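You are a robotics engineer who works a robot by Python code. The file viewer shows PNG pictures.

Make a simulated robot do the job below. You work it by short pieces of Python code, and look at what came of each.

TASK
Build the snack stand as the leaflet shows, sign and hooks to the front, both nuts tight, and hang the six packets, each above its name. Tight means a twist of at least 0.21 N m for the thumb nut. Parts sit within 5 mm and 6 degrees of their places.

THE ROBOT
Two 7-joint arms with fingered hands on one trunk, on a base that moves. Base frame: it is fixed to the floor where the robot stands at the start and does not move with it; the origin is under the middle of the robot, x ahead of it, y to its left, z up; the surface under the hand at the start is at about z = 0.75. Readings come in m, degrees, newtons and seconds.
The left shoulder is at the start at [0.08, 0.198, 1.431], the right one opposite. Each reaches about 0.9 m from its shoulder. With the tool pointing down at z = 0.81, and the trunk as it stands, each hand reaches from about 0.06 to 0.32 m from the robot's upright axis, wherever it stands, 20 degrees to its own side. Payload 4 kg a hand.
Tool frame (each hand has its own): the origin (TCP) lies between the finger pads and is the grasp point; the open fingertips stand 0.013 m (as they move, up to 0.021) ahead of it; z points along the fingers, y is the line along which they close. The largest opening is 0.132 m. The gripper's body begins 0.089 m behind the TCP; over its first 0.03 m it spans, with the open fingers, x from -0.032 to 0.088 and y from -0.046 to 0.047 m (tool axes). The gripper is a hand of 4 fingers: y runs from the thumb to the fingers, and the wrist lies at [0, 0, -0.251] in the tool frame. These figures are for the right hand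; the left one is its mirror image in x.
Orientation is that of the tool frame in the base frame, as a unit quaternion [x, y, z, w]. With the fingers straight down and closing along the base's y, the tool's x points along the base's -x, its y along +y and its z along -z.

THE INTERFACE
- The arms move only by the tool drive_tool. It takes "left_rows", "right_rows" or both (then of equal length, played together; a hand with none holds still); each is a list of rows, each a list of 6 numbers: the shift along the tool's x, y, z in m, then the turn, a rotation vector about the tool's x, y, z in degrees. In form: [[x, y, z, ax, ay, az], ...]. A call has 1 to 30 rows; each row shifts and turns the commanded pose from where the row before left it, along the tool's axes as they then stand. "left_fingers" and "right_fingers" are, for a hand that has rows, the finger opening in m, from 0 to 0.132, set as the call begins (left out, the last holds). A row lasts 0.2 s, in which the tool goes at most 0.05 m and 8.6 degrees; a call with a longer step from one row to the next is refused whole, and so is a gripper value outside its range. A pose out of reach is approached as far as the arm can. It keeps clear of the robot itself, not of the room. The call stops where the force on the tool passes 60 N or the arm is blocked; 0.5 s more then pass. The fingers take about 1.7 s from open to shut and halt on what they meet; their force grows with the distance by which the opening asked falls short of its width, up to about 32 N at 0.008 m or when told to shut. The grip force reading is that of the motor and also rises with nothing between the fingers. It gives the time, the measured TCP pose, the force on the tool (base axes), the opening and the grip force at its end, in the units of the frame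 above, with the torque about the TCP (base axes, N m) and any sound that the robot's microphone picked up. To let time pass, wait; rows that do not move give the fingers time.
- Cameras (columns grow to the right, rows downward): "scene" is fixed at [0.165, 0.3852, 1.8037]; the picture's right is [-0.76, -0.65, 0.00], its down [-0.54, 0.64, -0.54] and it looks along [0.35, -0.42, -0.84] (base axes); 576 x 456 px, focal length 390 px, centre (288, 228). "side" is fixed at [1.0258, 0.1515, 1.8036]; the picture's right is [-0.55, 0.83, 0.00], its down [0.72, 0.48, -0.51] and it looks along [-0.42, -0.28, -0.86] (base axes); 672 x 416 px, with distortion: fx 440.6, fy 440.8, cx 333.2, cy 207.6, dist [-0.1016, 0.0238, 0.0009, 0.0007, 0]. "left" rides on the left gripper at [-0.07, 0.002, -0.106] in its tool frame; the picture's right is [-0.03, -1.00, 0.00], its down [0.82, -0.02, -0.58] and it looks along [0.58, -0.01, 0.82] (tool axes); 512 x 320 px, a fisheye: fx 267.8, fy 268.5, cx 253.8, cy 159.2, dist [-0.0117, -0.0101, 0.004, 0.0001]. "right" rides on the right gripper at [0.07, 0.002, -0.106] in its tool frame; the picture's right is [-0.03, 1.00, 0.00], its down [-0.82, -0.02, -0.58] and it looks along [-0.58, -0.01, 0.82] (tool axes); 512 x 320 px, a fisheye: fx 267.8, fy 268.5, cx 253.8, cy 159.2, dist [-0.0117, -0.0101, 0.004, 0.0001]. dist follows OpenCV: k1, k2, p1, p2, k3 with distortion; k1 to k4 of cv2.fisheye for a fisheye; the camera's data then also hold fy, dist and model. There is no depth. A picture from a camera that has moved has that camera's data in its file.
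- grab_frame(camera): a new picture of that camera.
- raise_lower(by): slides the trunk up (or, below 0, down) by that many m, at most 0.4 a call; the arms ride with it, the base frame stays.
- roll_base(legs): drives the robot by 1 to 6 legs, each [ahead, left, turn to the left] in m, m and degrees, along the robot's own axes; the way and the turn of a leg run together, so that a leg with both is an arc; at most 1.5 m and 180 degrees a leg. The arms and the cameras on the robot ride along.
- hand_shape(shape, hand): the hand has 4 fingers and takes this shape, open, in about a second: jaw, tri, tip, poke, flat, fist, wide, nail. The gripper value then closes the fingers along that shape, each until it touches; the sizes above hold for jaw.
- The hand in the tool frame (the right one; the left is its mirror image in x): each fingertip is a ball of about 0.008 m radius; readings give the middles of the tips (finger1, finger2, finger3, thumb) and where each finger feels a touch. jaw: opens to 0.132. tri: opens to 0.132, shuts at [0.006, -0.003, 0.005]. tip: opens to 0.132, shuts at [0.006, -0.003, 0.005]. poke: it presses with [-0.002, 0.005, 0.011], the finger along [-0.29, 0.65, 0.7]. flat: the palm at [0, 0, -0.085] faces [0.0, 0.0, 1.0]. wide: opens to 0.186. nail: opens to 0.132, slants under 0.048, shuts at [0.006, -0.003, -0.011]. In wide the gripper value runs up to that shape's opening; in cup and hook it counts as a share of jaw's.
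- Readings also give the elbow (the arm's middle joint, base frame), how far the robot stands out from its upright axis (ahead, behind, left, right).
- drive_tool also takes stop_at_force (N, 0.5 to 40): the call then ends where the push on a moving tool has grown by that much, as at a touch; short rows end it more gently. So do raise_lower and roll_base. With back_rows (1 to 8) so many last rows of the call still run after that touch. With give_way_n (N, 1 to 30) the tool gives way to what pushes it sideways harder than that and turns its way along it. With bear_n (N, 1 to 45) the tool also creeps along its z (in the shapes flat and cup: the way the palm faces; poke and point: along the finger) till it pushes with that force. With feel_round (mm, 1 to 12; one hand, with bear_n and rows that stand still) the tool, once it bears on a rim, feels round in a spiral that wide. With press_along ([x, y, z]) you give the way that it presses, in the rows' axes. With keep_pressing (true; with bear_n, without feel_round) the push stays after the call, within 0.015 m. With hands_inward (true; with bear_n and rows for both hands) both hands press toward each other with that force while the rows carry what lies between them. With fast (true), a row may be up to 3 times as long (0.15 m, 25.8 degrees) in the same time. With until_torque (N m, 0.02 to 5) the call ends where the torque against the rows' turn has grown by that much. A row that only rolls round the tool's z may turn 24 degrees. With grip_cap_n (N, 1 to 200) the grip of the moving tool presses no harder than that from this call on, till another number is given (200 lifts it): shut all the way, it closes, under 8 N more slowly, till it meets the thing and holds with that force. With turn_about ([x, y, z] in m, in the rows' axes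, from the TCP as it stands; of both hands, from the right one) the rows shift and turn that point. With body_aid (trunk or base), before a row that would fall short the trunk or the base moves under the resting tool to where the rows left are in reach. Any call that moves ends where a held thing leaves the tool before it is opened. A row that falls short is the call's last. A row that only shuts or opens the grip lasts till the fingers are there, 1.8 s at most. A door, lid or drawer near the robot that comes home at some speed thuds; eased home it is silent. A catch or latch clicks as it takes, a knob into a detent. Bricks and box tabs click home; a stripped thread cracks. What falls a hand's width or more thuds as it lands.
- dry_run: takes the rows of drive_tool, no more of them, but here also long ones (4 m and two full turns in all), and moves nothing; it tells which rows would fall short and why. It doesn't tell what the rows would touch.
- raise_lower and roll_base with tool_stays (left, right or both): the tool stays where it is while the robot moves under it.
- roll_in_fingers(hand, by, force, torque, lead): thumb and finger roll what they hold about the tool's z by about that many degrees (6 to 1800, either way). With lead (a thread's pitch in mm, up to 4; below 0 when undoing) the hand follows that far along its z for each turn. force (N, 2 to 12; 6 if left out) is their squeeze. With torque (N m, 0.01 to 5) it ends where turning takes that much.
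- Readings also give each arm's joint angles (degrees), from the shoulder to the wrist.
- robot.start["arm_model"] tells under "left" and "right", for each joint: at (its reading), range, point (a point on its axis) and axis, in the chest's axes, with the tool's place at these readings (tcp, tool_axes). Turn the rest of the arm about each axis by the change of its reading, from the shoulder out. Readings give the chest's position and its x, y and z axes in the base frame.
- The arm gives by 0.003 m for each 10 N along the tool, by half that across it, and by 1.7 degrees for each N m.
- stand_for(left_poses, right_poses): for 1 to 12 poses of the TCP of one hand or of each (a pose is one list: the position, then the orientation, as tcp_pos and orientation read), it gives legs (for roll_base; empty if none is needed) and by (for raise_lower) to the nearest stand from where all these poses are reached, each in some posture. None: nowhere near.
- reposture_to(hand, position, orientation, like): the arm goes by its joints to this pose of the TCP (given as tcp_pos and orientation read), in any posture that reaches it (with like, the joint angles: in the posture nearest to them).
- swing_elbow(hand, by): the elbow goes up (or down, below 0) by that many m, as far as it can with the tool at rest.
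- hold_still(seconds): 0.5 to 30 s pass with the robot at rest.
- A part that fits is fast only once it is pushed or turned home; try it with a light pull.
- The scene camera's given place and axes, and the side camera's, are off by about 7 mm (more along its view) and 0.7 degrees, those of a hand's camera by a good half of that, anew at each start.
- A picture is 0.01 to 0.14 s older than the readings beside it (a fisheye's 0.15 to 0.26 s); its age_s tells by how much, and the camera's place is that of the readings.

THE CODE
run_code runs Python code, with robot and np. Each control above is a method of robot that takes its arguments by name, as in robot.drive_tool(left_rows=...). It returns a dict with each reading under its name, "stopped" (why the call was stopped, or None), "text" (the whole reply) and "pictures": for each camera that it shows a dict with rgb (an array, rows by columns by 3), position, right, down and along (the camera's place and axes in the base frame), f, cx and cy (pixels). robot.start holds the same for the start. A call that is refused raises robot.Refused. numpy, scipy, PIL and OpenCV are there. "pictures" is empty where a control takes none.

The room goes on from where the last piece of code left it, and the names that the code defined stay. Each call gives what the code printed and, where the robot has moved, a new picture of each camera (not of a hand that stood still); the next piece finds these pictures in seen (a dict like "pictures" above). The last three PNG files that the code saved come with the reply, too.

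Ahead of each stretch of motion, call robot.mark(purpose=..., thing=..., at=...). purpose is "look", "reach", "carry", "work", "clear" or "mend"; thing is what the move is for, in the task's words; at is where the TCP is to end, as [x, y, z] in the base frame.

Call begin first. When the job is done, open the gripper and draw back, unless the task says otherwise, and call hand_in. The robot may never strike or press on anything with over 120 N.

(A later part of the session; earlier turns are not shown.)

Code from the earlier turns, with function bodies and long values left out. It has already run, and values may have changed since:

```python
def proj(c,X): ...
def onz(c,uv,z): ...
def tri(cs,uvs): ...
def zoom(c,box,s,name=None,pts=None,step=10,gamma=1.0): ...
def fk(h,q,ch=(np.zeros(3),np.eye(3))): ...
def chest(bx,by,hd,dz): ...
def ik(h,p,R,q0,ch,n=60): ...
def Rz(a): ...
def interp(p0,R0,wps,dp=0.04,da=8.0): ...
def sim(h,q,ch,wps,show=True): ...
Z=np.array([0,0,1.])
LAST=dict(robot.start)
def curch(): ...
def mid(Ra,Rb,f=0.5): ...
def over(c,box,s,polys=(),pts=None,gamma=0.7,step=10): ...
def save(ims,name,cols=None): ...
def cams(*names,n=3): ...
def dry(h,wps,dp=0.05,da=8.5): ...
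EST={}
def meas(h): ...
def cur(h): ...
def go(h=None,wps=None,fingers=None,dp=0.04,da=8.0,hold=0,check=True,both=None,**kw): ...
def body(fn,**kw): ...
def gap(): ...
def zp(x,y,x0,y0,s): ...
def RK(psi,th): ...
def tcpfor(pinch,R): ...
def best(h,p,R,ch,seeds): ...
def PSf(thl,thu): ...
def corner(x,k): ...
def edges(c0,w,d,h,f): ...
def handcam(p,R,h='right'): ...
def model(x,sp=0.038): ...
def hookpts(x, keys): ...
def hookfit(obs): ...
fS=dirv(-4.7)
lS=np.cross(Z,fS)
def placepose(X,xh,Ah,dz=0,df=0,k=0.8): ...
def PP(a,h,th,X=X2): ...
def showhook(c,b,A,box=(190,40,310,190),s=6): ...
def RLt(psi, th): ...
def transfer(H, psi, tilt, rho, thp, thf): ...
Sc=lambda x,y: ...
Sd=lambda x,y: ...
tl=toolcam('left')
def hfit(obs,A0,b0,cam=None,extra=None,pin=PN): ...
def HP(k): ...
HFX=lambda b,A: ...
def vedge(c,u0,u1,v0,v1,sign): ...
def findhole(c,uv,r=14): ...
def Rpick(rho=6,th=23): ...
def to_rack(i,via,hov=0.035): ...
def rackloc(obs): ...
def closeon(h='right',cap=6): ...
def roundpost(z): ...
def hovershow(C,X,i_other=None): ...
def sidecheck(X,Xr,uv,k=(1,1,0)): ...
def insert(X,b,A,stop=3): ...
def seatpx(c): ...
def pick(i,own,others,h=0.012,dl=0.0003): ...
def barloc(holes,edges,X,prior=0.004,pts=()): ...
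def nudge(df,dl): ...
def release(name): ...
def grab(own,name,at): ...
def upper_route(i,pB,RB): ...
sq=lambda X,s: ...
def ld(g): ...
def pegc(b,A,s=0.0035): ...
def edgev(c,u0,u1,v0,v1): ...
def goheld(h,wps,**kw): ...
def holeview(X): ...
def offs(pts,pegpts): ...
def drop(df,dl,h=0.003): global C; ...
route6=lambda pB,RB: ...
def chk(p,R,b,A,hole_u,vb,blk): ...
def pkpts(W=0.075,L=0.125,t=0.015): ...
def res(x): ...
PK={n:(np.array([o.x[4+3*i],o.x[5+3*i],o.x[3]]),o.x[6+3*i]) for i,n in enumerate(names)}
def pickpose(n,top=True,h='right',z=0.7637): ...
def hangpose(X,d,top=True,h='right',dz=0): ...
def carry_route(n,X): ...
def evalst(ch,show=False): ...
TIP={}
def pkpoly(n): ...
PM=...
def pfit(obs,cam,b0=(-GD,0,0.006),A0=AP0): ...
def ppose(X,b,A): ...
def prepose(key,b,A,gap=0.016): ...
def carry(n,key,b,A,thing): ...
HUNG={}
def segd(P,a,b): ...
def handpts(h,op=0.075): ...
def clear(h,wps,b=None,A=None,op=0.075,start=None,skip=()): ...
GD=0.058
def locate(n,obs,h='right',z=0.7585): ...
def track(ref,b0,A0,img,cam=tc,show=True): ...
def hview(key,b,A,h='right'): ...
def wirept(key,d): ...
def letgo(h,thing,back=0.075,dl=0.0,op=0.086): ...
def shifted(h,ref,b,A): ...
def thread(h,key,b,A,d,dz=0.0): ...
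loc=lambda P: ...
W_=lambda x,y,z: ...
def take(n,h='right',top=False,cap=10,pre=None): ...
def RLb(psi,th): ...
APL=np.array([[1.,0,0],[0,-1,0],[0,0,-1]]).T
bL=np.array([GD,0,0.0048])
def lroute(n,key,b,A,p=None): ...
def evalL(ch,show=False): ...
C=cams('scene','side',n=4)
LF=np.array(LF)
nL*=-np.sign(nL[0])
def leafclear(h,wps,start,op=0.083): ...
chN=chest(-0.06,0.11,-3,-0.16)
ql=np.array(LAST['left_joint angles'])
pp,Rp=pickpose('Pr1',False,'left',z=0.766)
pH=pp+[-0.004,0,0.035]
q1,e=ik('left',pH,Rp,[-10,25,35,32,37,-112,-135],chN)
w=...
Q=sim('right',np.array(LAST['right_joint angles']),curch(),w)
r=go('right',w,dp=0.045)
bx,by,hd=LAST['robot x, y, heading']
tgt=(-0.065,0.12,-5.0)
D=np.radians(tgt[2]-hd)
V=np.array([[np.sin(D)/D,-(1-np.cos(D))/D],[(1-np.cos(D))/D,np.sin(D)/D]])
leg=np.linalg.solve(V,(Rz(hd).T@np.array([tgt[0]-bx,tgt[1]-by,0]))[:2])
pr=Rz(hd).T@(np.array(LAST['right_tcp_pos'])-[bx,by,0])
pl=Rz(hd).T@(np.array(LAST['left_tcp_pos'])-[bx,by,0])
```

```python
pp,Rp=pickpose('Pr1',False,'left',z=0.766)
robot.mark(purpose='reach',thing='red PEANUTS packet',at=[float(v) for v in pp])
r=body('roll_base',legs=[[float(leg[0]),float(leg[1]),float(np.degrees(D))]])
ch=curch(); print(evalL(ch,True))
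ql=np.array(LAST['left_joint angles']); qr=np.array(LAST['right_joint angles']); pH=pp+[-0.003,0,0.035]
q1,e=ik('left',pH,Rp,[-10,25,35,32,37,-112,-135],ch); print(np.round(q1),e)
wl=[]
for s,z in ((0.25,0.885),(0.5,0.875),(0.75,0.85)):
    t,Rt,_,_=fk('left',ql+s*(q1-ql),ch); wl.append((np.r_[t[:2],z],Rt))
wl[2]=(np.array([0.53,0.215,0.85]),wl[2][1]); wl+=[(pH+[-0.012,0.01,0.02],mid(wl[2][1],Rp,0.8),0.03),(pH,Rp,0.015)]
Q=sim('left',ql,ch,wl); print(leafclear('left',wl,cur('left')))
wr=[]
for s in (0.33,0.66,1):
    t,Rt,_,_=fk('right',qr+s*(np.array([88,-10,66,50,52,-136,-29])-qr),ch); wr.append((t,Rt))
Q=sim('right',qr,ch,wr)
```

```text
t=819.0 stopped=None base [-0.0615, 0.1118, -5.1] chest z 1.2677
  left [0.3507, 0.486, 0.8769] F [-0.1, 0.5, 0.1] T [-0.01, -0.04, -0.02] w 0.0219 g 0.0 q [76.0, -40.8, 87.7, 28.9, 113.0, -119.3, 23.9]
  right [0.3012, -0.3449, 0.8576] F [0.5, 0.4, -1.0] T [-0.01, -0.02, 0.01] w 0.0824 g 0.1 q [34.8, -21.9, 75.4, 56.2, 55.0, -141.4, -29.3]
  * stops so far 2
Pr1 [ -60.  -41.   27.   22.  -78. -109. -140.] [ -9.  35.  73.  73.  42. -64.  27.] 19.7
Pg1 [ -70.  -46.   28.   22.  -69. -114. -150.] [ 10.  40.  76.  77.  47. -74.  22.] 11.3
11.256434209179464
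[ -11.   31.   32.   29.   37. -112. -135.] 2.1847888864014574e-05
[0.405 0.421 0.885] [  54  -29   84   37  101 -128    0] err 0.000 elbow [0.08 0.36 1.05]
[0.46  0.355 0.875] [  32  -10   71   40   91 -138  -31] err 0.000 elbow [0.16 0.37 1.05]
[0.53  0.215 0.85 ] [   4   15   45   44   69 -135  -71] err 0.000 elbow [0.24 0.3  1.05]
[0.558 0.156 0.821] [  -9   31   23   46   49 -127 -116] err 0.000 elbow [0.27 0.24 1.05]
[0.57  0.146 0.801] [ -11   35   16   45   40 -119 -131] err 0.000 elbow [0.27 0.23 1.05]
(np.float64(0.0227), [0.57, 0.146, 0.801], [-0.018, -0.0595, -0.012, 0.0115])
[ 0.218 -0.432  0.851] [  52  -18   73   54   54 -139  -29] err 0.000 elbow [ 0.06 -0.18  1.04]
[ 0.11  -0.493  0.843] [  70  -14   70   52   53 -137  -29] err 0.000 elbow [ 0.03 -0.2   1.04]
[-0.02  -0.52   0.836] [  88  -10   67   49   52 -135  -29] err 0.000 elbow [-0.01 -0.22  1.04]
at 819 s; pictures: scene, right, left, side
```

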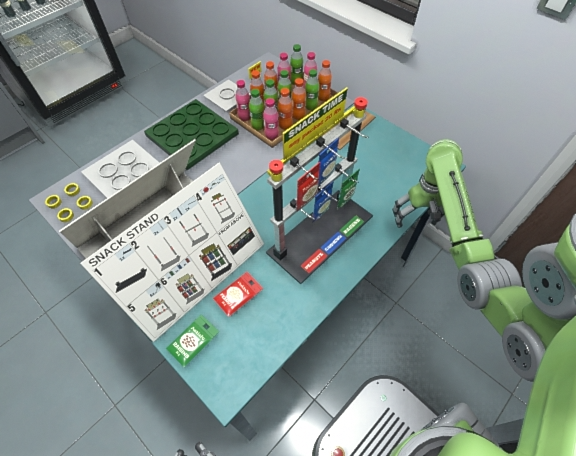

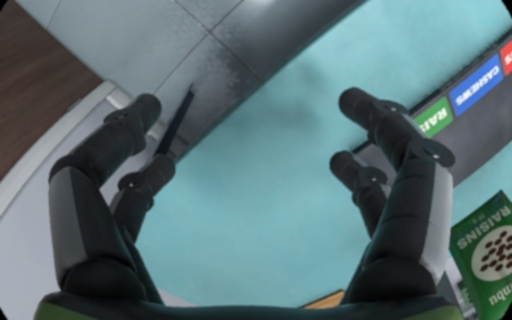

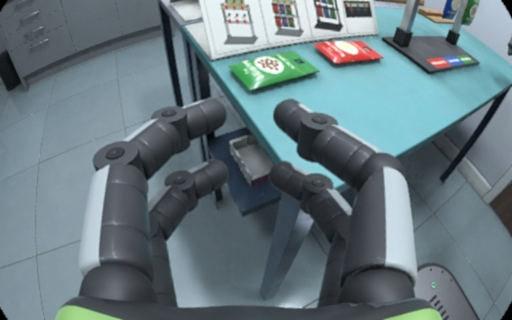

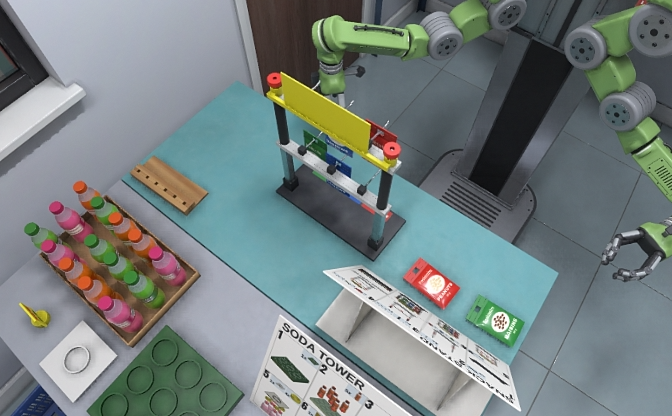

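```python
r=go(both={'left':(wl,0.083),'right':(wr,None)},dp=0.035)
C=cams('left',n=4); hc=handcam(*cur('left'),'left'); hc['rgb']=C['left']['rgb']; print(r['left_fingertips'])
save([over(hc,(150,0,360,230),4.5,polys=pkpoly('Pr1'),gamma=0.7,step=10)],'b.png')
```

```text
t=826.0 stopped=None base [-0.0615, 0.1119, -5.1] chest z 1.264
  left [0.5531, 0.1647, 0.8243] F [-1.0, 0.4, 0.3] T [0.04, -0.01, -0.01] w 0.0826 g 0.1 q [-6.9, 28.3, 27.3, 45.7, 53.0, -130.0, -108.5]
  right [-0.0216, -0.5214, 0.8358] F [-0.7, 0.7, -0.1] T [0.02, -0.02, -0.03] w 0.0824 g 0.0 q [88.2, -11.8, 71.8, 44.7, 50.4, -133.7, -30.9]
  * stops so far 2
t=827.1 stopped=None base [-0.0615, 0.1119, -5.1] chest z 1.2698
  left [0.5708, 0.1485, 0.8018] F [-0.3, 0.0, 0.3] T [0.04, 0.01, 0.02] w 0.0826 g 0.2 q [-10.9, 34.0, 18.3, 44.1, 40.0, -118.8, -131.5]
  right [-0.0215, -0.5213, 0.8359] F [0.8, -0.4, 0.5] T [0.0, 0.0, 0.01] w 0.0824 g 0.0 q [88.2, -11.9, 71.6, 44.2, 49.5, -132.3, -31.9]
  * stops so far 2
  miss mm [1.  2.4 0.8] deg [0.25 0.06 0.13]
  miss mm [-1.2 -0.9 -0.5] deg [0.09 0.04 0.28]
[[-0.0177, 0.0494, 0.0049], [0.0174, 0.0494, 0.0065], [0.0183, -0.0482, 0.0054], [-0.0194, -0.0502, 0.0053]]
at 827 s; pictures: scene, right, left, side, b.png
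```

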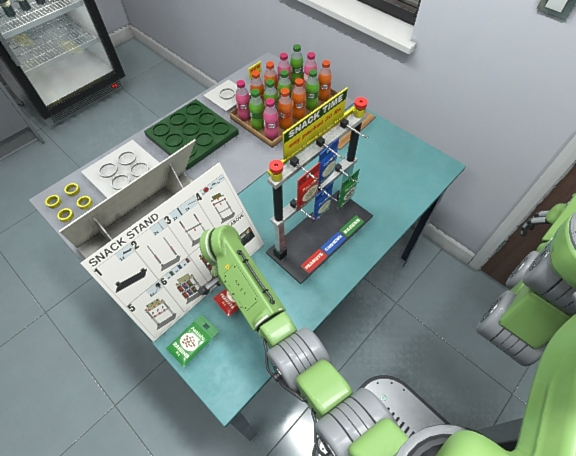

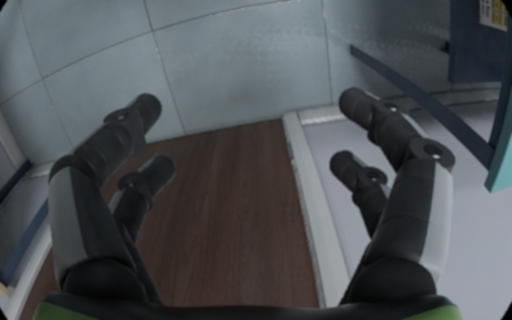

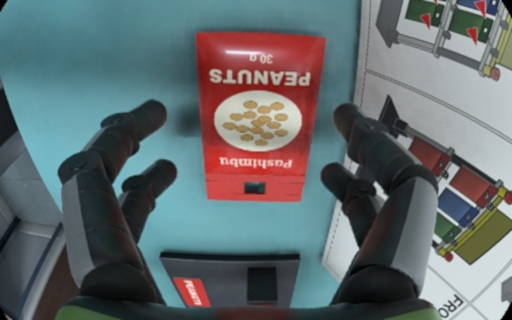

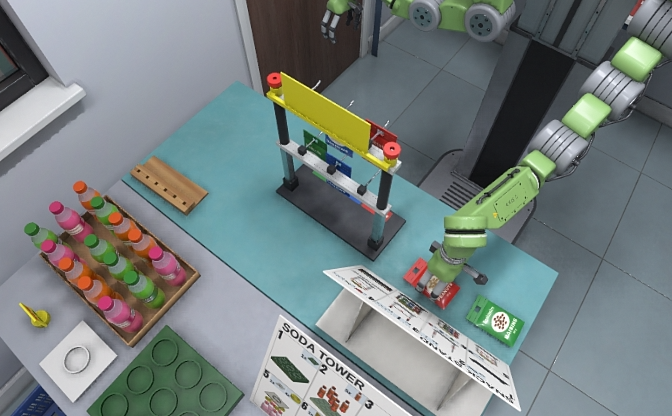

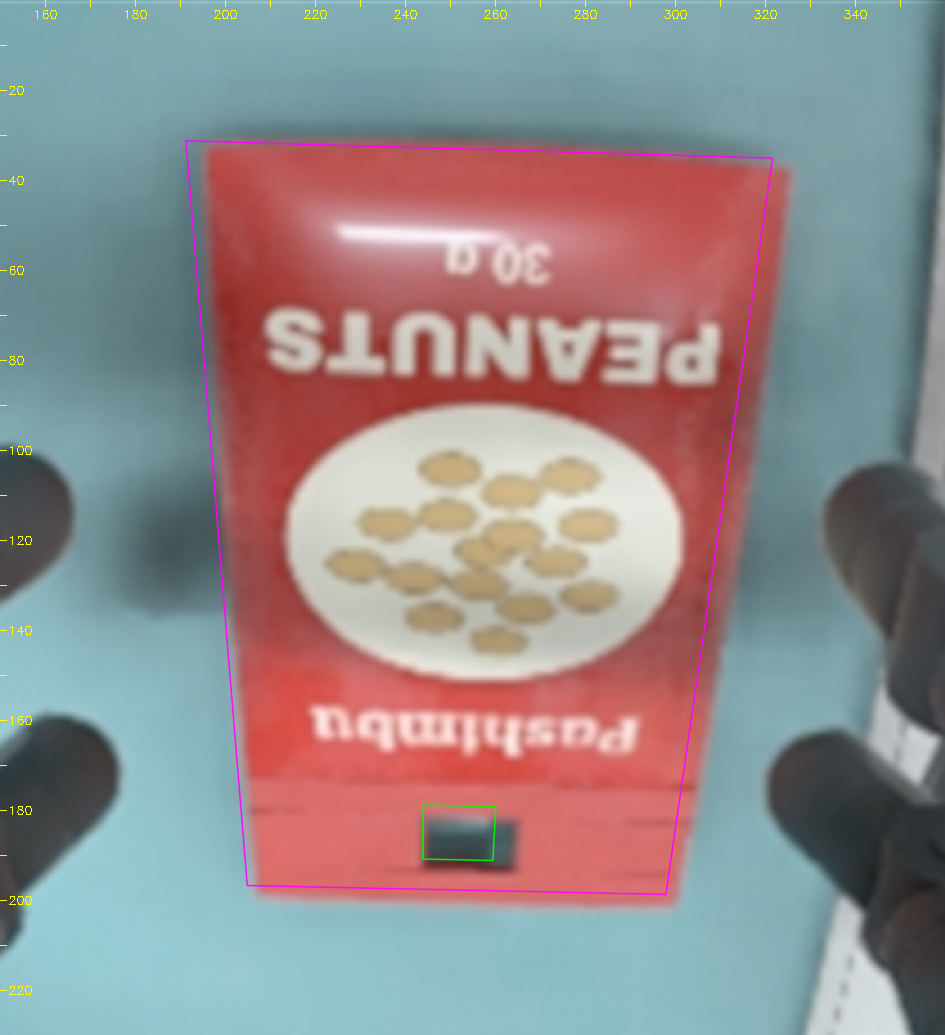

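```python
locate('Pr1',{'TR':(207,199),'TL':(300.3,201.5),'HR':(204.7,173),'HL':(304.7,175),'BR':(195.5,33),'BL':(326,37.5),'hBR':(243.6,181.5),'hBL':(264.8,182.2),'hTR':(243.6,193.2),'hTL':(264.5,193.6)},'left')
P1,yaw1=PK['Pr1']; print('leaflet edge',np.round((onz(hc,np.array([(359,10),(352.5,100),(329,228)]),0.753)-P1)@Rz(yaw1)*1000,1).tolist())
print(proj(tl,np.array([(-0.018,0,0.005),(0.018,0,0.005)])))
```

```text
shift mm [ 1.7 -1.7  1.1] yaw -98.1 res 0.51
leaflet edge [[-131.8, 57.6, -6.6], [-72.0, 63.0, -6.6], [55.8, 72.8, -6.6]]
[[249.24477891 115.52793592]
 [248.09187605 174.58309514]]
at 827 s; pictures: none, as the robot has not moved
```

```python
PK['Pr1']=(P1+Rz(yaw1)@np.array([0,-0.0013,0]),yaw1)
cg=take('Pr1','left')
```

```text
t=828.0 stopped=None base [-0.0615, 0.1119, -5.1] chest z 1.2698
  left [0.5736, 0.1443, 0.7669] F [0.2, 0.3, 0.4] T [-0.04, -0.01, -0.01] w 0.0826 g 0.2 q [-11.1, 38.2, 11.5, 39.9, 35.1, -108.9, -137.1]
  * stops so far 2
  miss mm [ 0.1 -0.2  0.9] deg [ 0.09  0.08 -0.15]
t=829.2 stopped=None base [-0.0615, 0.1119, -5.1] chest z 1.2688
  left [0.5723, 0.1456, 0.7643] F [-0.45, -0.27, 3.22] T [-0.06, 0.14, 0.02] w 0.0829 g 0.0 q [-11.0, 38.7, 11.1, 39.4, 34.9, -108.3, -137.5]
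  * left_touch [[-0.0197, 0.052, 0.0141], [0.0183, 0.0522, 0.0144], [0.0183, -0.0508, 0.0139], None]
  * stops so far 2
t=831.6 stopped=None base [-0.0615, 0.1119, -5.1] chest z 1.2688
  left [0.5737, 0.1454, 0.7639] F [-0.65, 0.03, 5.15] T [-0.03, 0.09, 0.04] w 0.0686 g 10.0 q [-11.0, 38.6, 11.1, 39.5, 34.8, -108.3, -137.5]
  * left_touch [[-0.0185, 0.0381, 0.007], [0.018, 0.0381, 0.0065], [0.018, -0.0373, 0.0072], [-0.0193, -0.0382, 0.0047]]
  * stops so far 2
at 832 s; pictures: scene, left, side, b.png
```

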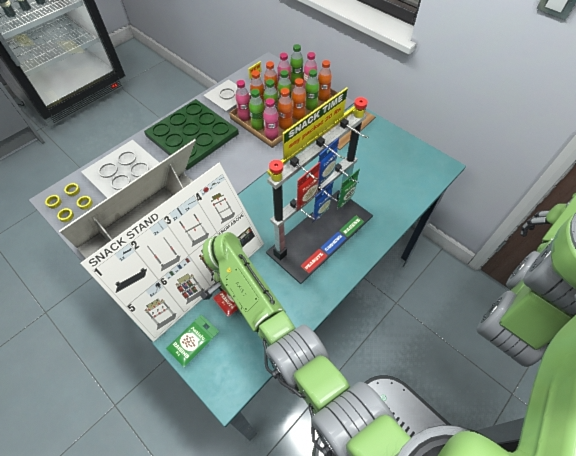

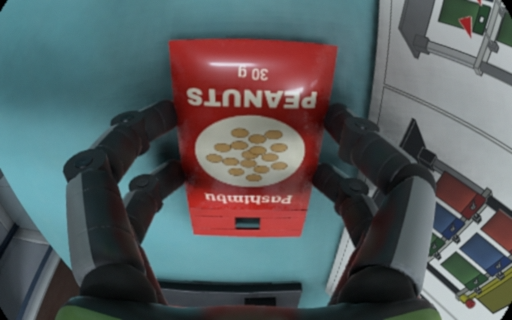

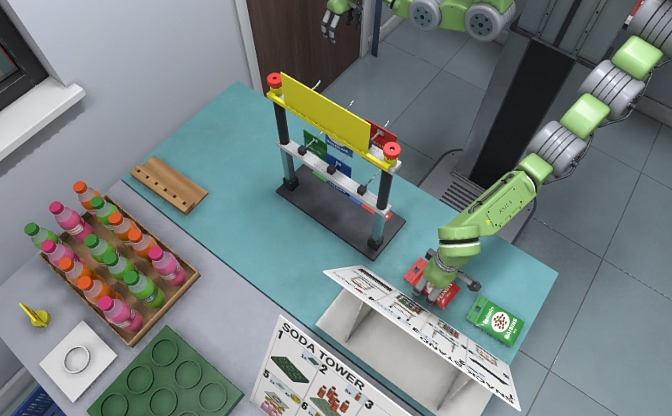

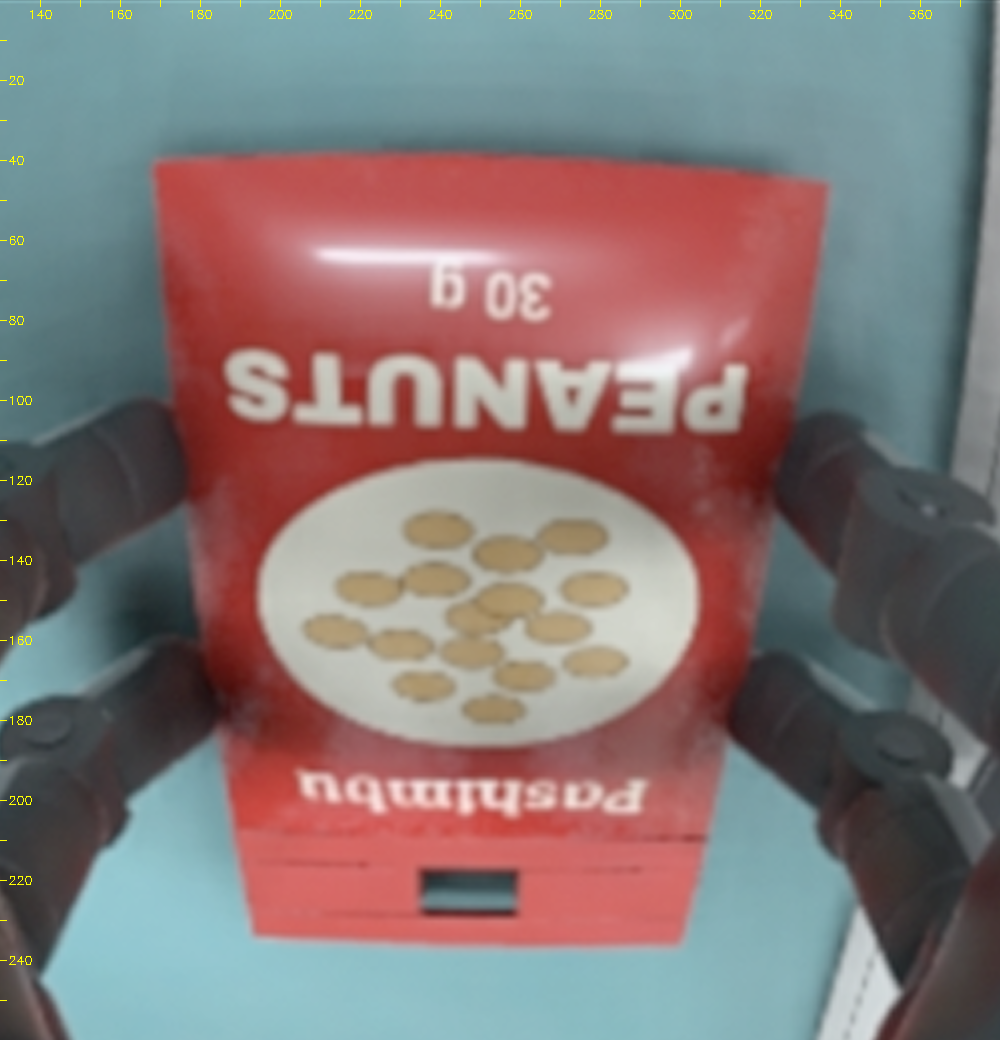

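```python
b0_,A0_=pfit({'TR':(193.3,234),'TL':(300.5,236.3),'HR':(188.7,207.3),'HL':(306.7,209.7),'BR':(168.3,40),'BL':(337.5,46),'hBR':(235,217.2),'hBL':(259.7,217.5),'hTR':(235.2,228.8),'hTL':(259.3,229)},tl,(GD,0,0.006),APL)
p,R=cur('left'); ph,Rh=prepose('L1',b0_,A0_)
robot.mark(purpose='carry',thing='red PEANUTS packet',at=[float(v) for v in ppose(wirept('L1',0.046),b0_,A0_)[0]])
w=[(p+[-0.003,0,0.016],R,0.007),(np.array([0.54,0.142,0.793]),RLb(-75,8),0.011),(np.array([0.50,0.125,0.812]),RLb(-45,22),0.014),(np.array([0.445,0.04,0.865]),RLb(-12,55),0.022),(ph-0.028*fS+0.035*lS-0.008*Z,RLb(-4.7,84),0.024),(ph,Rh,0.014)]
Q=sim('left',np.array(LAST['left_joint angles']),curch(),w+[ppose(wirept('L1',0.046),b0_,A0_)]); clear('left',w,b0_,A0_); print(leafclear('left',w,cur('left'),0.075)); t_=dry('left',w+[ppose(wirept('L1',0.046),b0_,A0_)]); print(t_[:200]); assert t_.startswith('every')
Pk=np.array([PM[k]+(0,) for k in('TL','TR','BL','BR')])@A0_.T+b0_
print('packet to board',min((((Pk@R_.T+p_)-LF[0])@nL).min() for p_,R_ in interp(p,R,[x[:2] for x in w],0.01,3)))
r=goheld('left',w[:3],da=6); print(shifted('left',cg,b0_,A0_))
```

```text
hole in tool mm [57.3 -0.   3.8] rot [-0.5  0.5  0.5] res 0.44
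[0.571 0.145 0.778] [ -11   37   13   41   36 -112 -136] err 0.000 elbow [0.28 0.23 1.06]
[0.54  0.142 0.793] [  -9   21   26   53   47 -118 -110] err 0.000 elbow [0.23 0.25 1.02]
[0.5   0.125 0.812] [ -10   -3   37   75   45 -108  -83] err 0.000 elbow [0.14 0.27 0.98]
[0.445 0.04  0.865] [-41 -21  31  98 -11 -72 -32] err 0.000 elbow [0.03 0.3  0.95]
[ 0.437 -0.047  0.908] [-60  -5  17  82 -61 -72  11] err 0.000 elbow [0.06 0.25 0.95]
[ 0.462 -0.084  0.916] [-59   6  13  72 -70 -70  20] err 0.000 elbow [0.08 0.21 0.95]
[ 0.505 -0.088  0.911] [-54  11  11  65 -74 -64  21] err 0.000 elbow [0.1  0.19 0.96]
   wire L1 (np.float64(0.011), [0.462, -0.084, 0.916])
   packet L2 0.03 (np.float64(0.044), [0.462, -0.084, 0.916])
   packet U1 0.00 (np.float64(0.045), [0.462, -0.084, 0.916])
   wire L2 (np.float64(0.046), [0.462, -0.084, 0.916])
(np.float64(0.0084), [0.572, 0.145, 0.77], [-0.018, -0.055499999999999994, -0.012, 0.0115])
every row is in reach
left fingertips at the last pose, as now bent (base frame): [[0.506, -0.13, 0.893], [0.506, -0.13, 0.929], [0.512, -0.045, 0.928], [0.512, -0.045, 0.891]]
packet to board 0.023748837222695014
t=834.8 stopped=None base [-0.0615, 0.1119, -5.1] chest z 1.2688
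  left [0.4981, 0.1259, 0.8103] F [0.1, -0.1, -0.6] T [-0.01, -0.01, 0.0] w 0.0686 g 10.1 q [-10.2, -4.3, 38.2, 74.5, 45.3, -108.0, -83.6]
  * left_touch [[-0.0177, 0.0361, 0.0043], [0.0187, 0.0368, 0.0045], [0.0185, -0.0373, 0.0052], [-0.0195, -0.0375, 0.0053]]
  * stops so far 2
  miss mm [-1.9  0.9 -1.7] deg [ 0.08 -0.12 -0.01]
   moved mm [ 0.04 -0.07  0.11] deg [0.1  0.03 0.03]
False
at 835 s; pictures: scene, left, side
```

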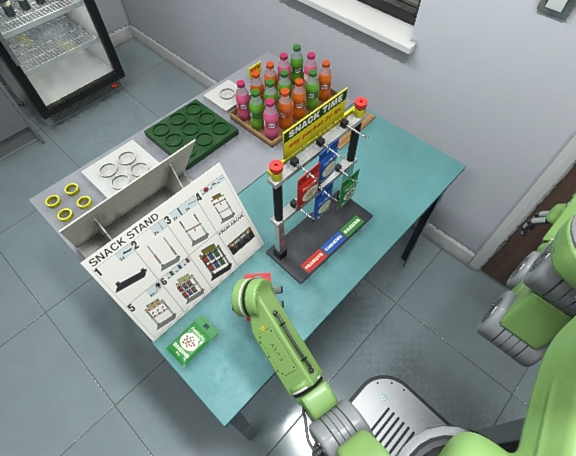

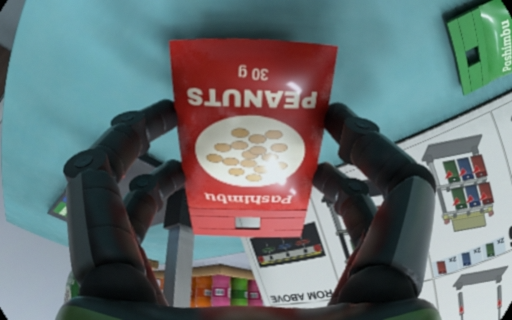

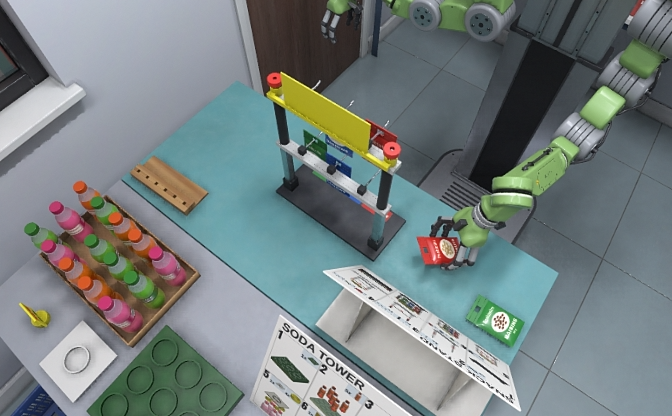

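```python
r=goheld('left',w[3:],da=6)
C=cams('left','scene','side',n=5); bp,Ap=track(cg,b0_,A0_,C['left'],tl); hview('L1',bp,Ap,'left')
p,R=meas('left'); Hh=np.array([PM[k]+(0,) for k in('TL','TR','BR','BL')])@(R@Ap).T+p+R@bp; u=proj(C['side'],p+R@bp)[0]
save([over(C['side'],(int(u[0])-35,int(u[1])-30,int(u[0])+35,int(u[1])+40),11,polys=[Hh],pts=np.array([TIP['L1']]),gamma=0.8),over(C['scene'],(300,200,360,260),13,polys=[Hh],pts=np.array([TIP['L1']]),gamma=0.8)],'c.png')
```

```text
t=838.7 stopped=None base [-0.0615, 0.1119, -5.1] chest z 1.2683
  left [0.4618, -0.0833, 0.9175] F [-0.1, -0.2, -1.0] T [0.02, -0.05, -0.01] w 0.0687 g 9.8 q [-59.1, 4.2, 14.6, 71.7, -69.7, -70.3, 19.3]
  * left_touch [[-0.0176, 0.0354, 0.0052], [0.0189, 0.0371, 0.0052], [0.0186, -0.0369, 0.0056], [-0.0189, -0.0382, 0.0045]]
  * stops so far 2
  miss mm [-0.2  1.1  1.9] deg [-0.14  0.23 -0.17]
   moved mm [-0.06 -0.19  0.51] deg [ 0.16 -0.1   0.08]
hole - tip (f,l,z) mm [-15.5   1.3   1.8]
at 839 s; pictures: scene, left, side, b.png, c.png
```

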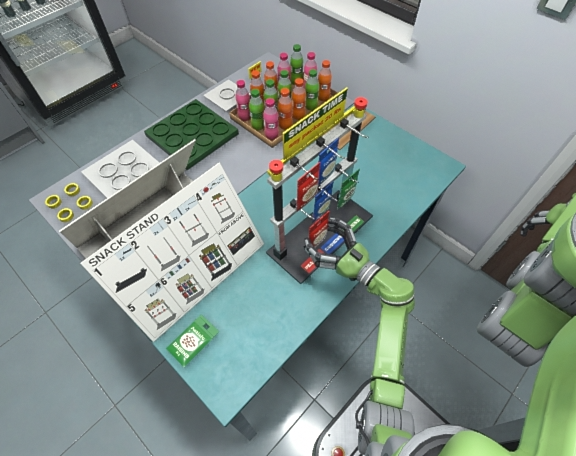

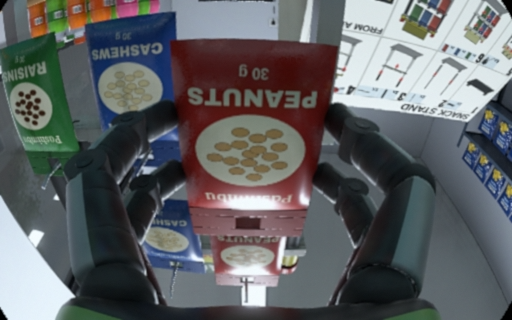

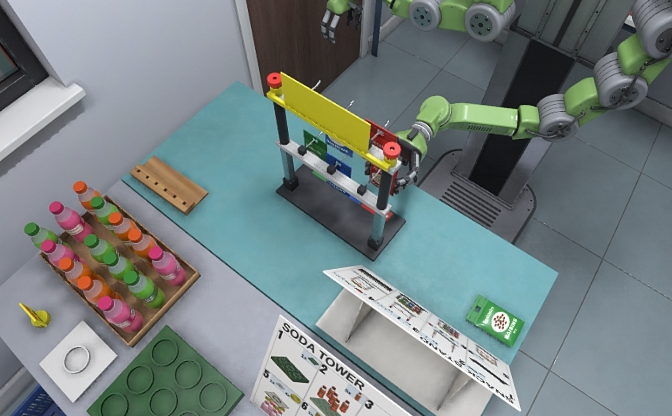

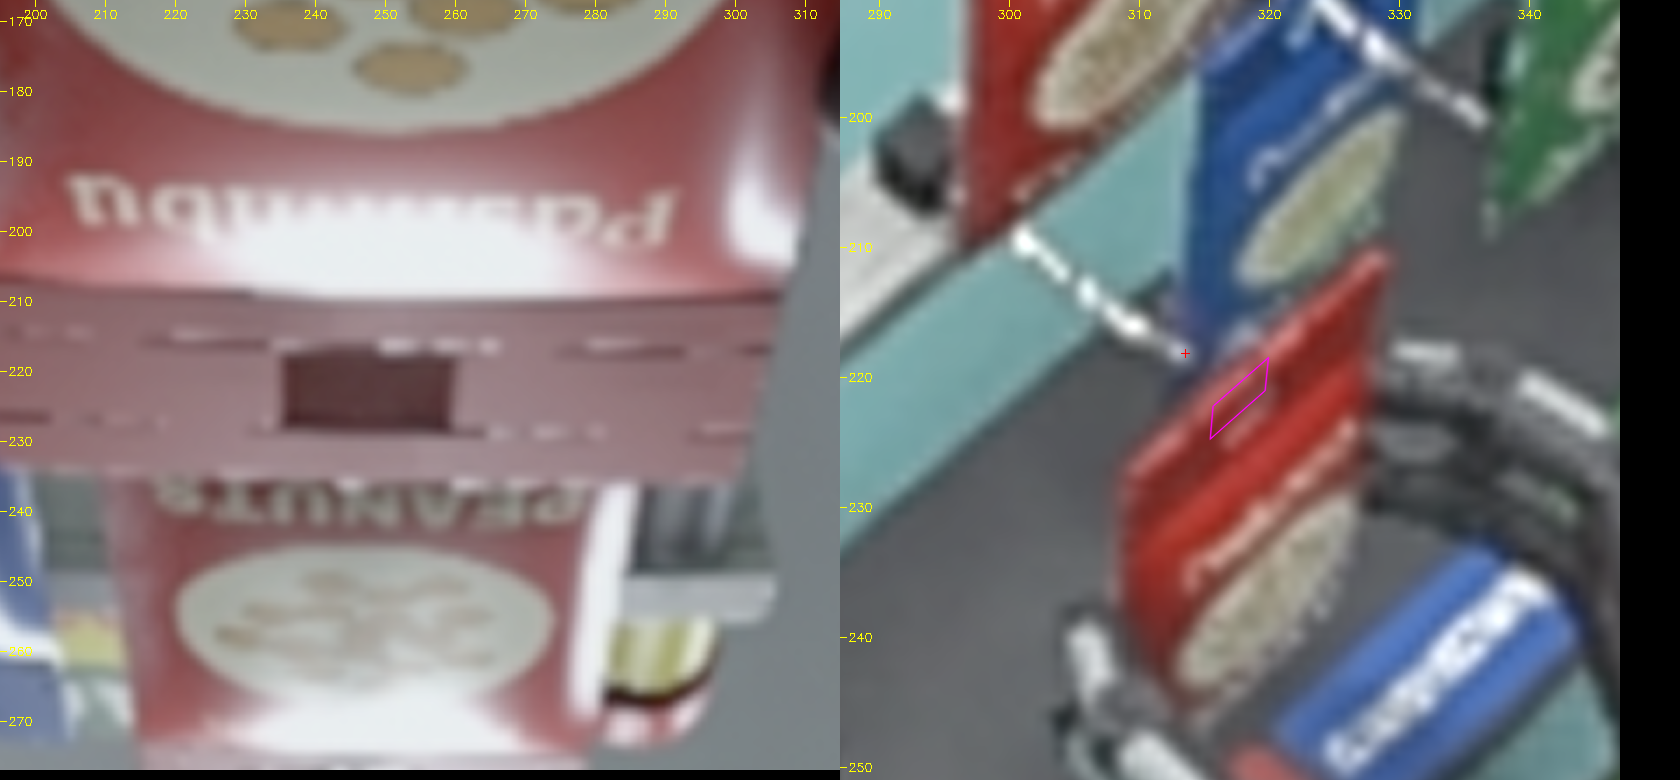

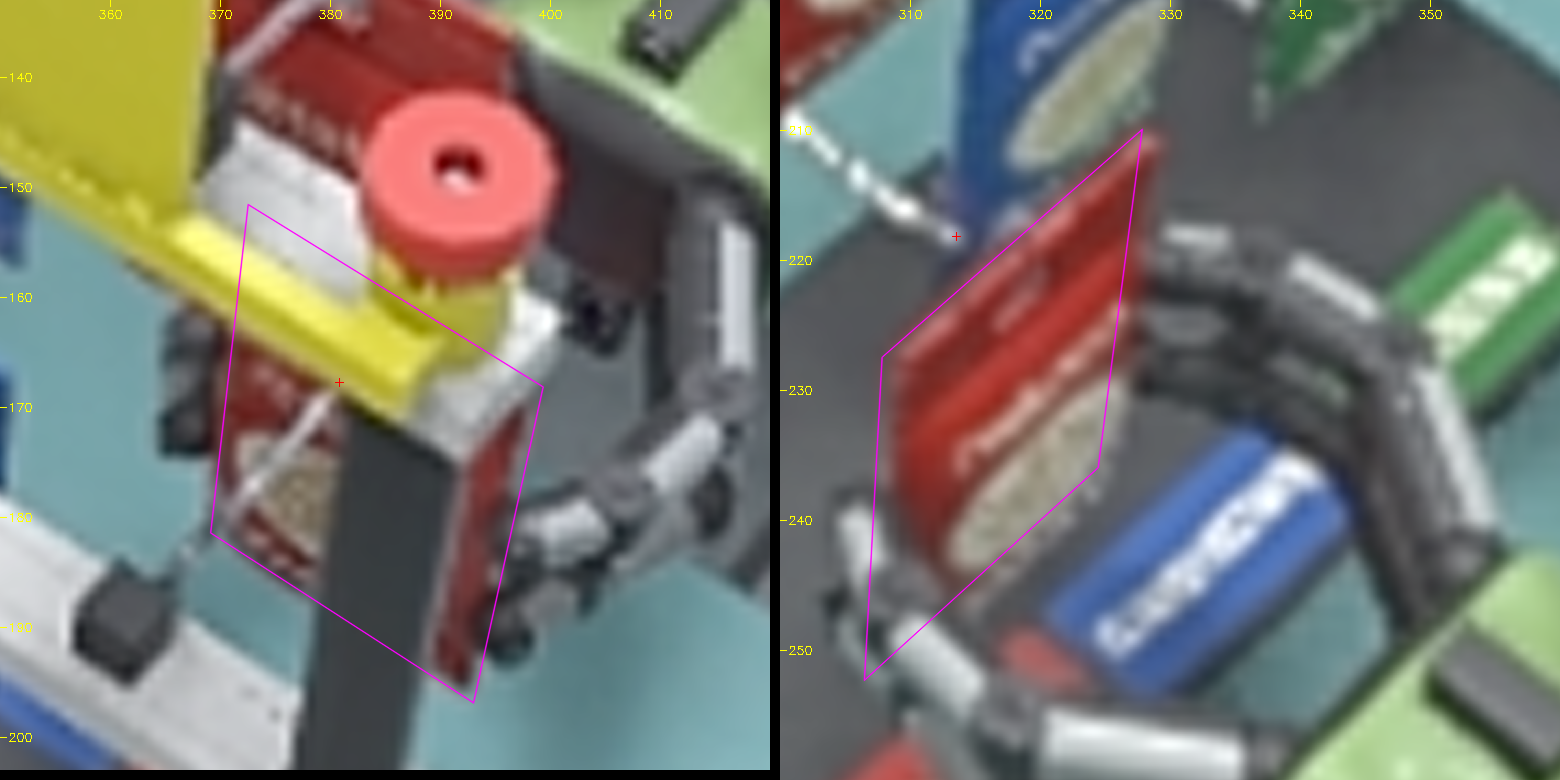

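```python
p,R=meas('left'); pe,Re=cur('left'); EST['left']=(0.6*p+0.4*pe+[-0.001,-0.002,0],Re)
r=thread('left','L1',bp,Ap,0.046)
C=cams('left','scene','side',n=5); b_,A_=track(cg,b0_,A0_,C['left'],tl); hview('L1',b_,A_,'left')
```

```text
t=841.4 stopped=None base [-0.0615, 0.1119, -5.1] chest z 1.2684
  left [0.5064, -0.0852, 0.9076] F [-0.1, 0.5, 0.4] T [-0.04, -0.01, -0.01] w 0.0687 g 10.1 q [-54.0, 10.5, 11.8, 64.6, -74.3, -64.6, 22.2]
  * left_touch [[-0.0183, 0.0353, 0.0048], [0.0178, 0.037, 0.0054], [0.0171, -0.0369, 0.0047], [-0.0186, -0.038, 0.005]]
  * stops so far 2
  miss mm [ 2.1  3.3 -1.3] deg [-0.47  0.02  0.24]
   moved mm [-0.06 -0.2   0.51] deg [ 0.18 -0.11  0.08]
hole - tip (f,l,z) mm [28.8  3.5 -8.1]
at 841 s; pictures: scene, left, side, b.png
```

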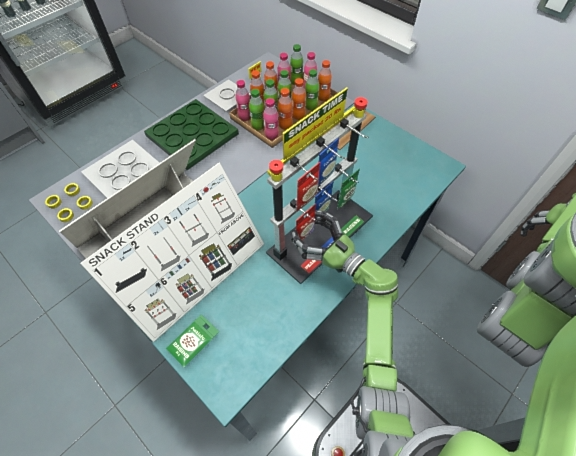

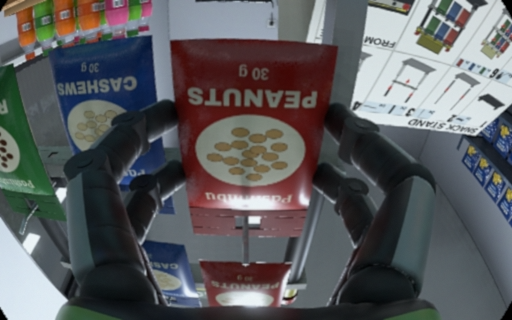

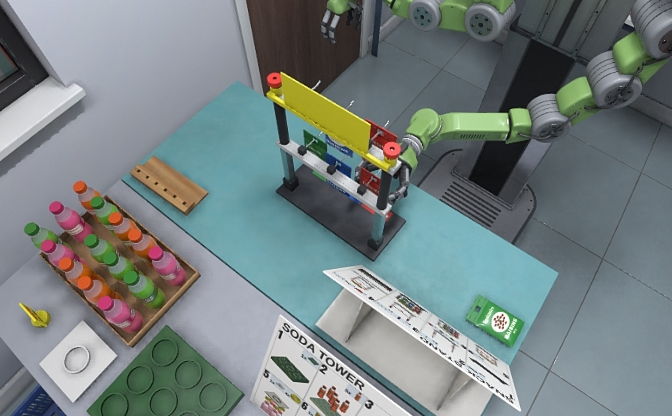

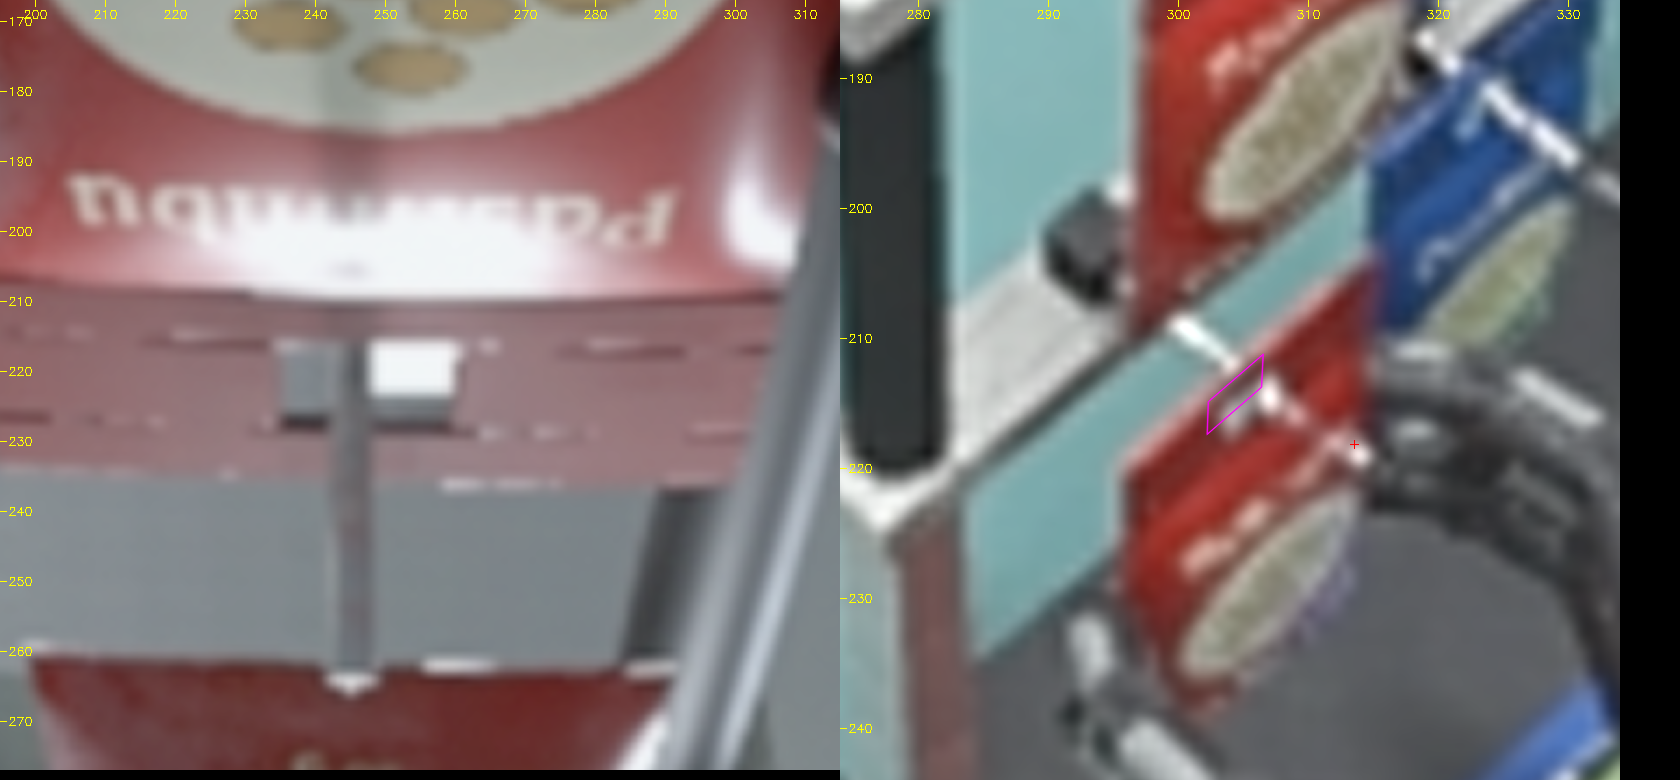

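```python
p,R=cur('left'); r=go('left',[(p-0.0014*lS+0.001*Z,R)])
r=letgo('left','red PEANUTS packet',back=0.065,op=0.083)
HUNG['L1']=wirept('L1',0.046)-0.005*Z
cH=cams('left',n=3)['left']; save([over(cH,(20,0,360,300),3,gamma=0.7,step=20)],'c.png')
pp,Rp=pickpose('Pg1',False,'left',z=0.766)
w=[(np.array([0.44,0.05,0.88]),RLb(-12,55)),(np.array([0.49,0.19,0.85]),RLb(-45,20)),(np.array([0.545,0.30,0.82]),RLb(-82,3)),(pp+[-0.003,0,0.035],Rp,0.02)]
Q=sim('left',np.array(LAST['left_joint angles']),curch(),w); clear('left',w,op=0.083); print(leafclear('left',w,cur('left'))); print(dry('left',w)[:100])
```

```text
t=842.0 stopped=None base [-0.0615, 0.1119, -5.1] chest z 1.2684
  left [0.506, -0.088, 0.9084] F [-0.2, -0.3, -1.0] T [-0.02, -0.01, 0.02] w 0.0687 g 10.0 q [-54.1, 10.6, 11.9, 64.6, -74.1, -64.7, 22.0]
  * left_touch [[-0.0181, 0.0359, 0.0047], [0.0197, 0.0368, 0.0052], [0.0181, -0.0369, 0.0049], [-0.0191, -0.0387, 0.0048]]
  * stops so far 2
  miss mm [ 1.2  0.9 -1.1] deg [-0.17  0.01  0.16]
t=843.9 stopped=None base [-0.0615, 0.1119, -5.1] chest z 1.2684
  left [0.4403, -0.0822, 0.9098] F [0.3, 1.2, -0.5] T [0.02, -0.02, -0.03] w 0.0817 g 0.1 q [-61.9, 3.1, 14.0, 71.9, -69.4, -74.1, 22.6]
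  * stops so far 2
  miss mm [-0.   1.6  1.2] deg [-0.12  0.01  0.28]
[0.44 0.05 0.88] [-40 -25  35  99 -10 -74 -33] err 0.000 elbow [0.03 0.31 0.96]
[0.49 0.19 0.85] [  -2  -10   49   75   54 -121  -83] err 0.000 elbow [0.14 0.29 1.  ]
[0.545 0.3   0.82 ] [   6   18   32   53   51 -131 -125] err 0.000 elbow [0.24 0.31 1.03]
[0.569 0.322 0.801] [   7   27   23   49   43 -123 -141] err 0.000 elbow [0.26 0.31 1.04]
   packet L1 -0.03 (np.float64(0.046), [0.44, -0.074, 0.907])
   packet L1 0.00 (np.float64(0.048), [0.44, -0.036, 0.899])
   packet L1 0.03 (np.float64(0.05), [0.44, -0.007, 0.892])
   wire L1 (np.float64(0.055), [0.44, -0.055, 0.903])
(np.float64(0.0335), [0.569, 0.322, 0.801], [0.018, -0.0595, -0.012, 0.0115])
every row is in reach
left fingertips at the last pose, as now bent (base frame): [[0.521, 0.341, 0.
at 844 s; pictures: scene, left, side, c.png
```

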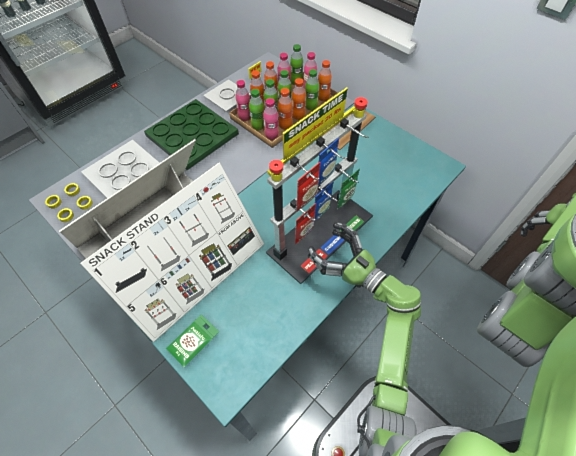

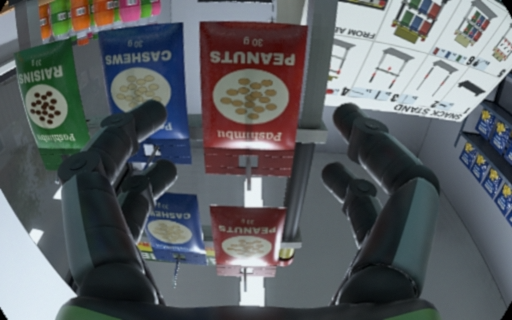

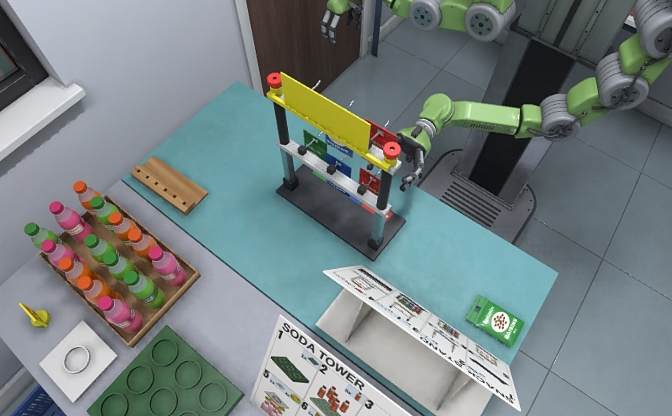

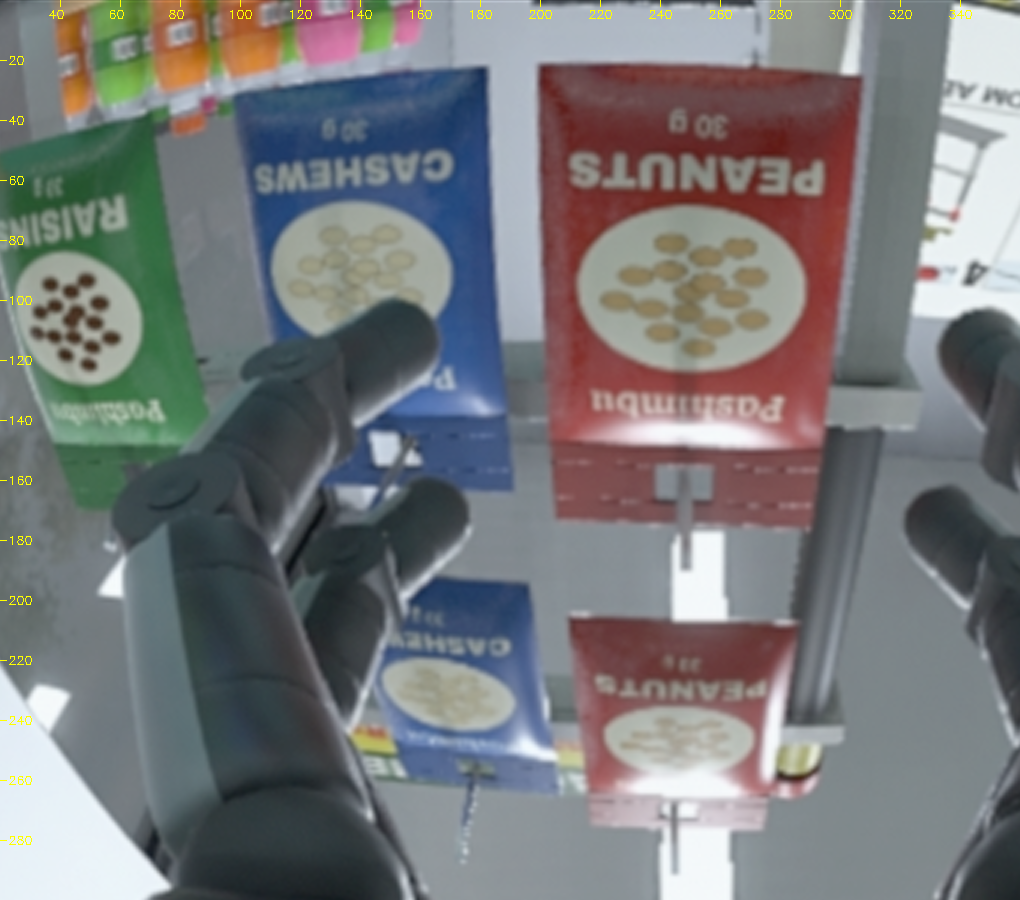

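```python
robot.mark(purpose='reach',thing='green RAISINS packet',at=[float(v) for v in pp])
r=go('left',w)
C=cams('left',n=4); hc=handcam(*cur('left'),'left'); hc['rgb']=C['left']['rgb']; print(r['left_fingertips'])
save([over(hc,(150,0,390,230),4.5,polys=pkpoly('Pg1'),gamma=0.7,step=10)],'b.png')
```

```text
t=848.2 stopped=None base [-0.0615, 0.1119, -5.1] chest z 1.2654
  left [0.5688, 0.3225, 0.8005] F [-0.7, 0.5, -0.1] T [0.0, 0.0, -0.02] w 0.0818 g 0.1 q [7.5, 26.5, 23.8, 49.5, 43.6, -124.3, -140.6]
  * stops so far 2
  miss mm [ 0.1  0.8 -0.5] deg [-0.32  0.   -0.07]
[[-0.0181, 0.0489, 0.0048], [0.0175, 0.0496, 0.0048], [0.0183, -0.0491, 0.0048], [-0.0186, -0.0493, 0.0055]]
at 848 s; pictures: scene, left, side, b.png
```

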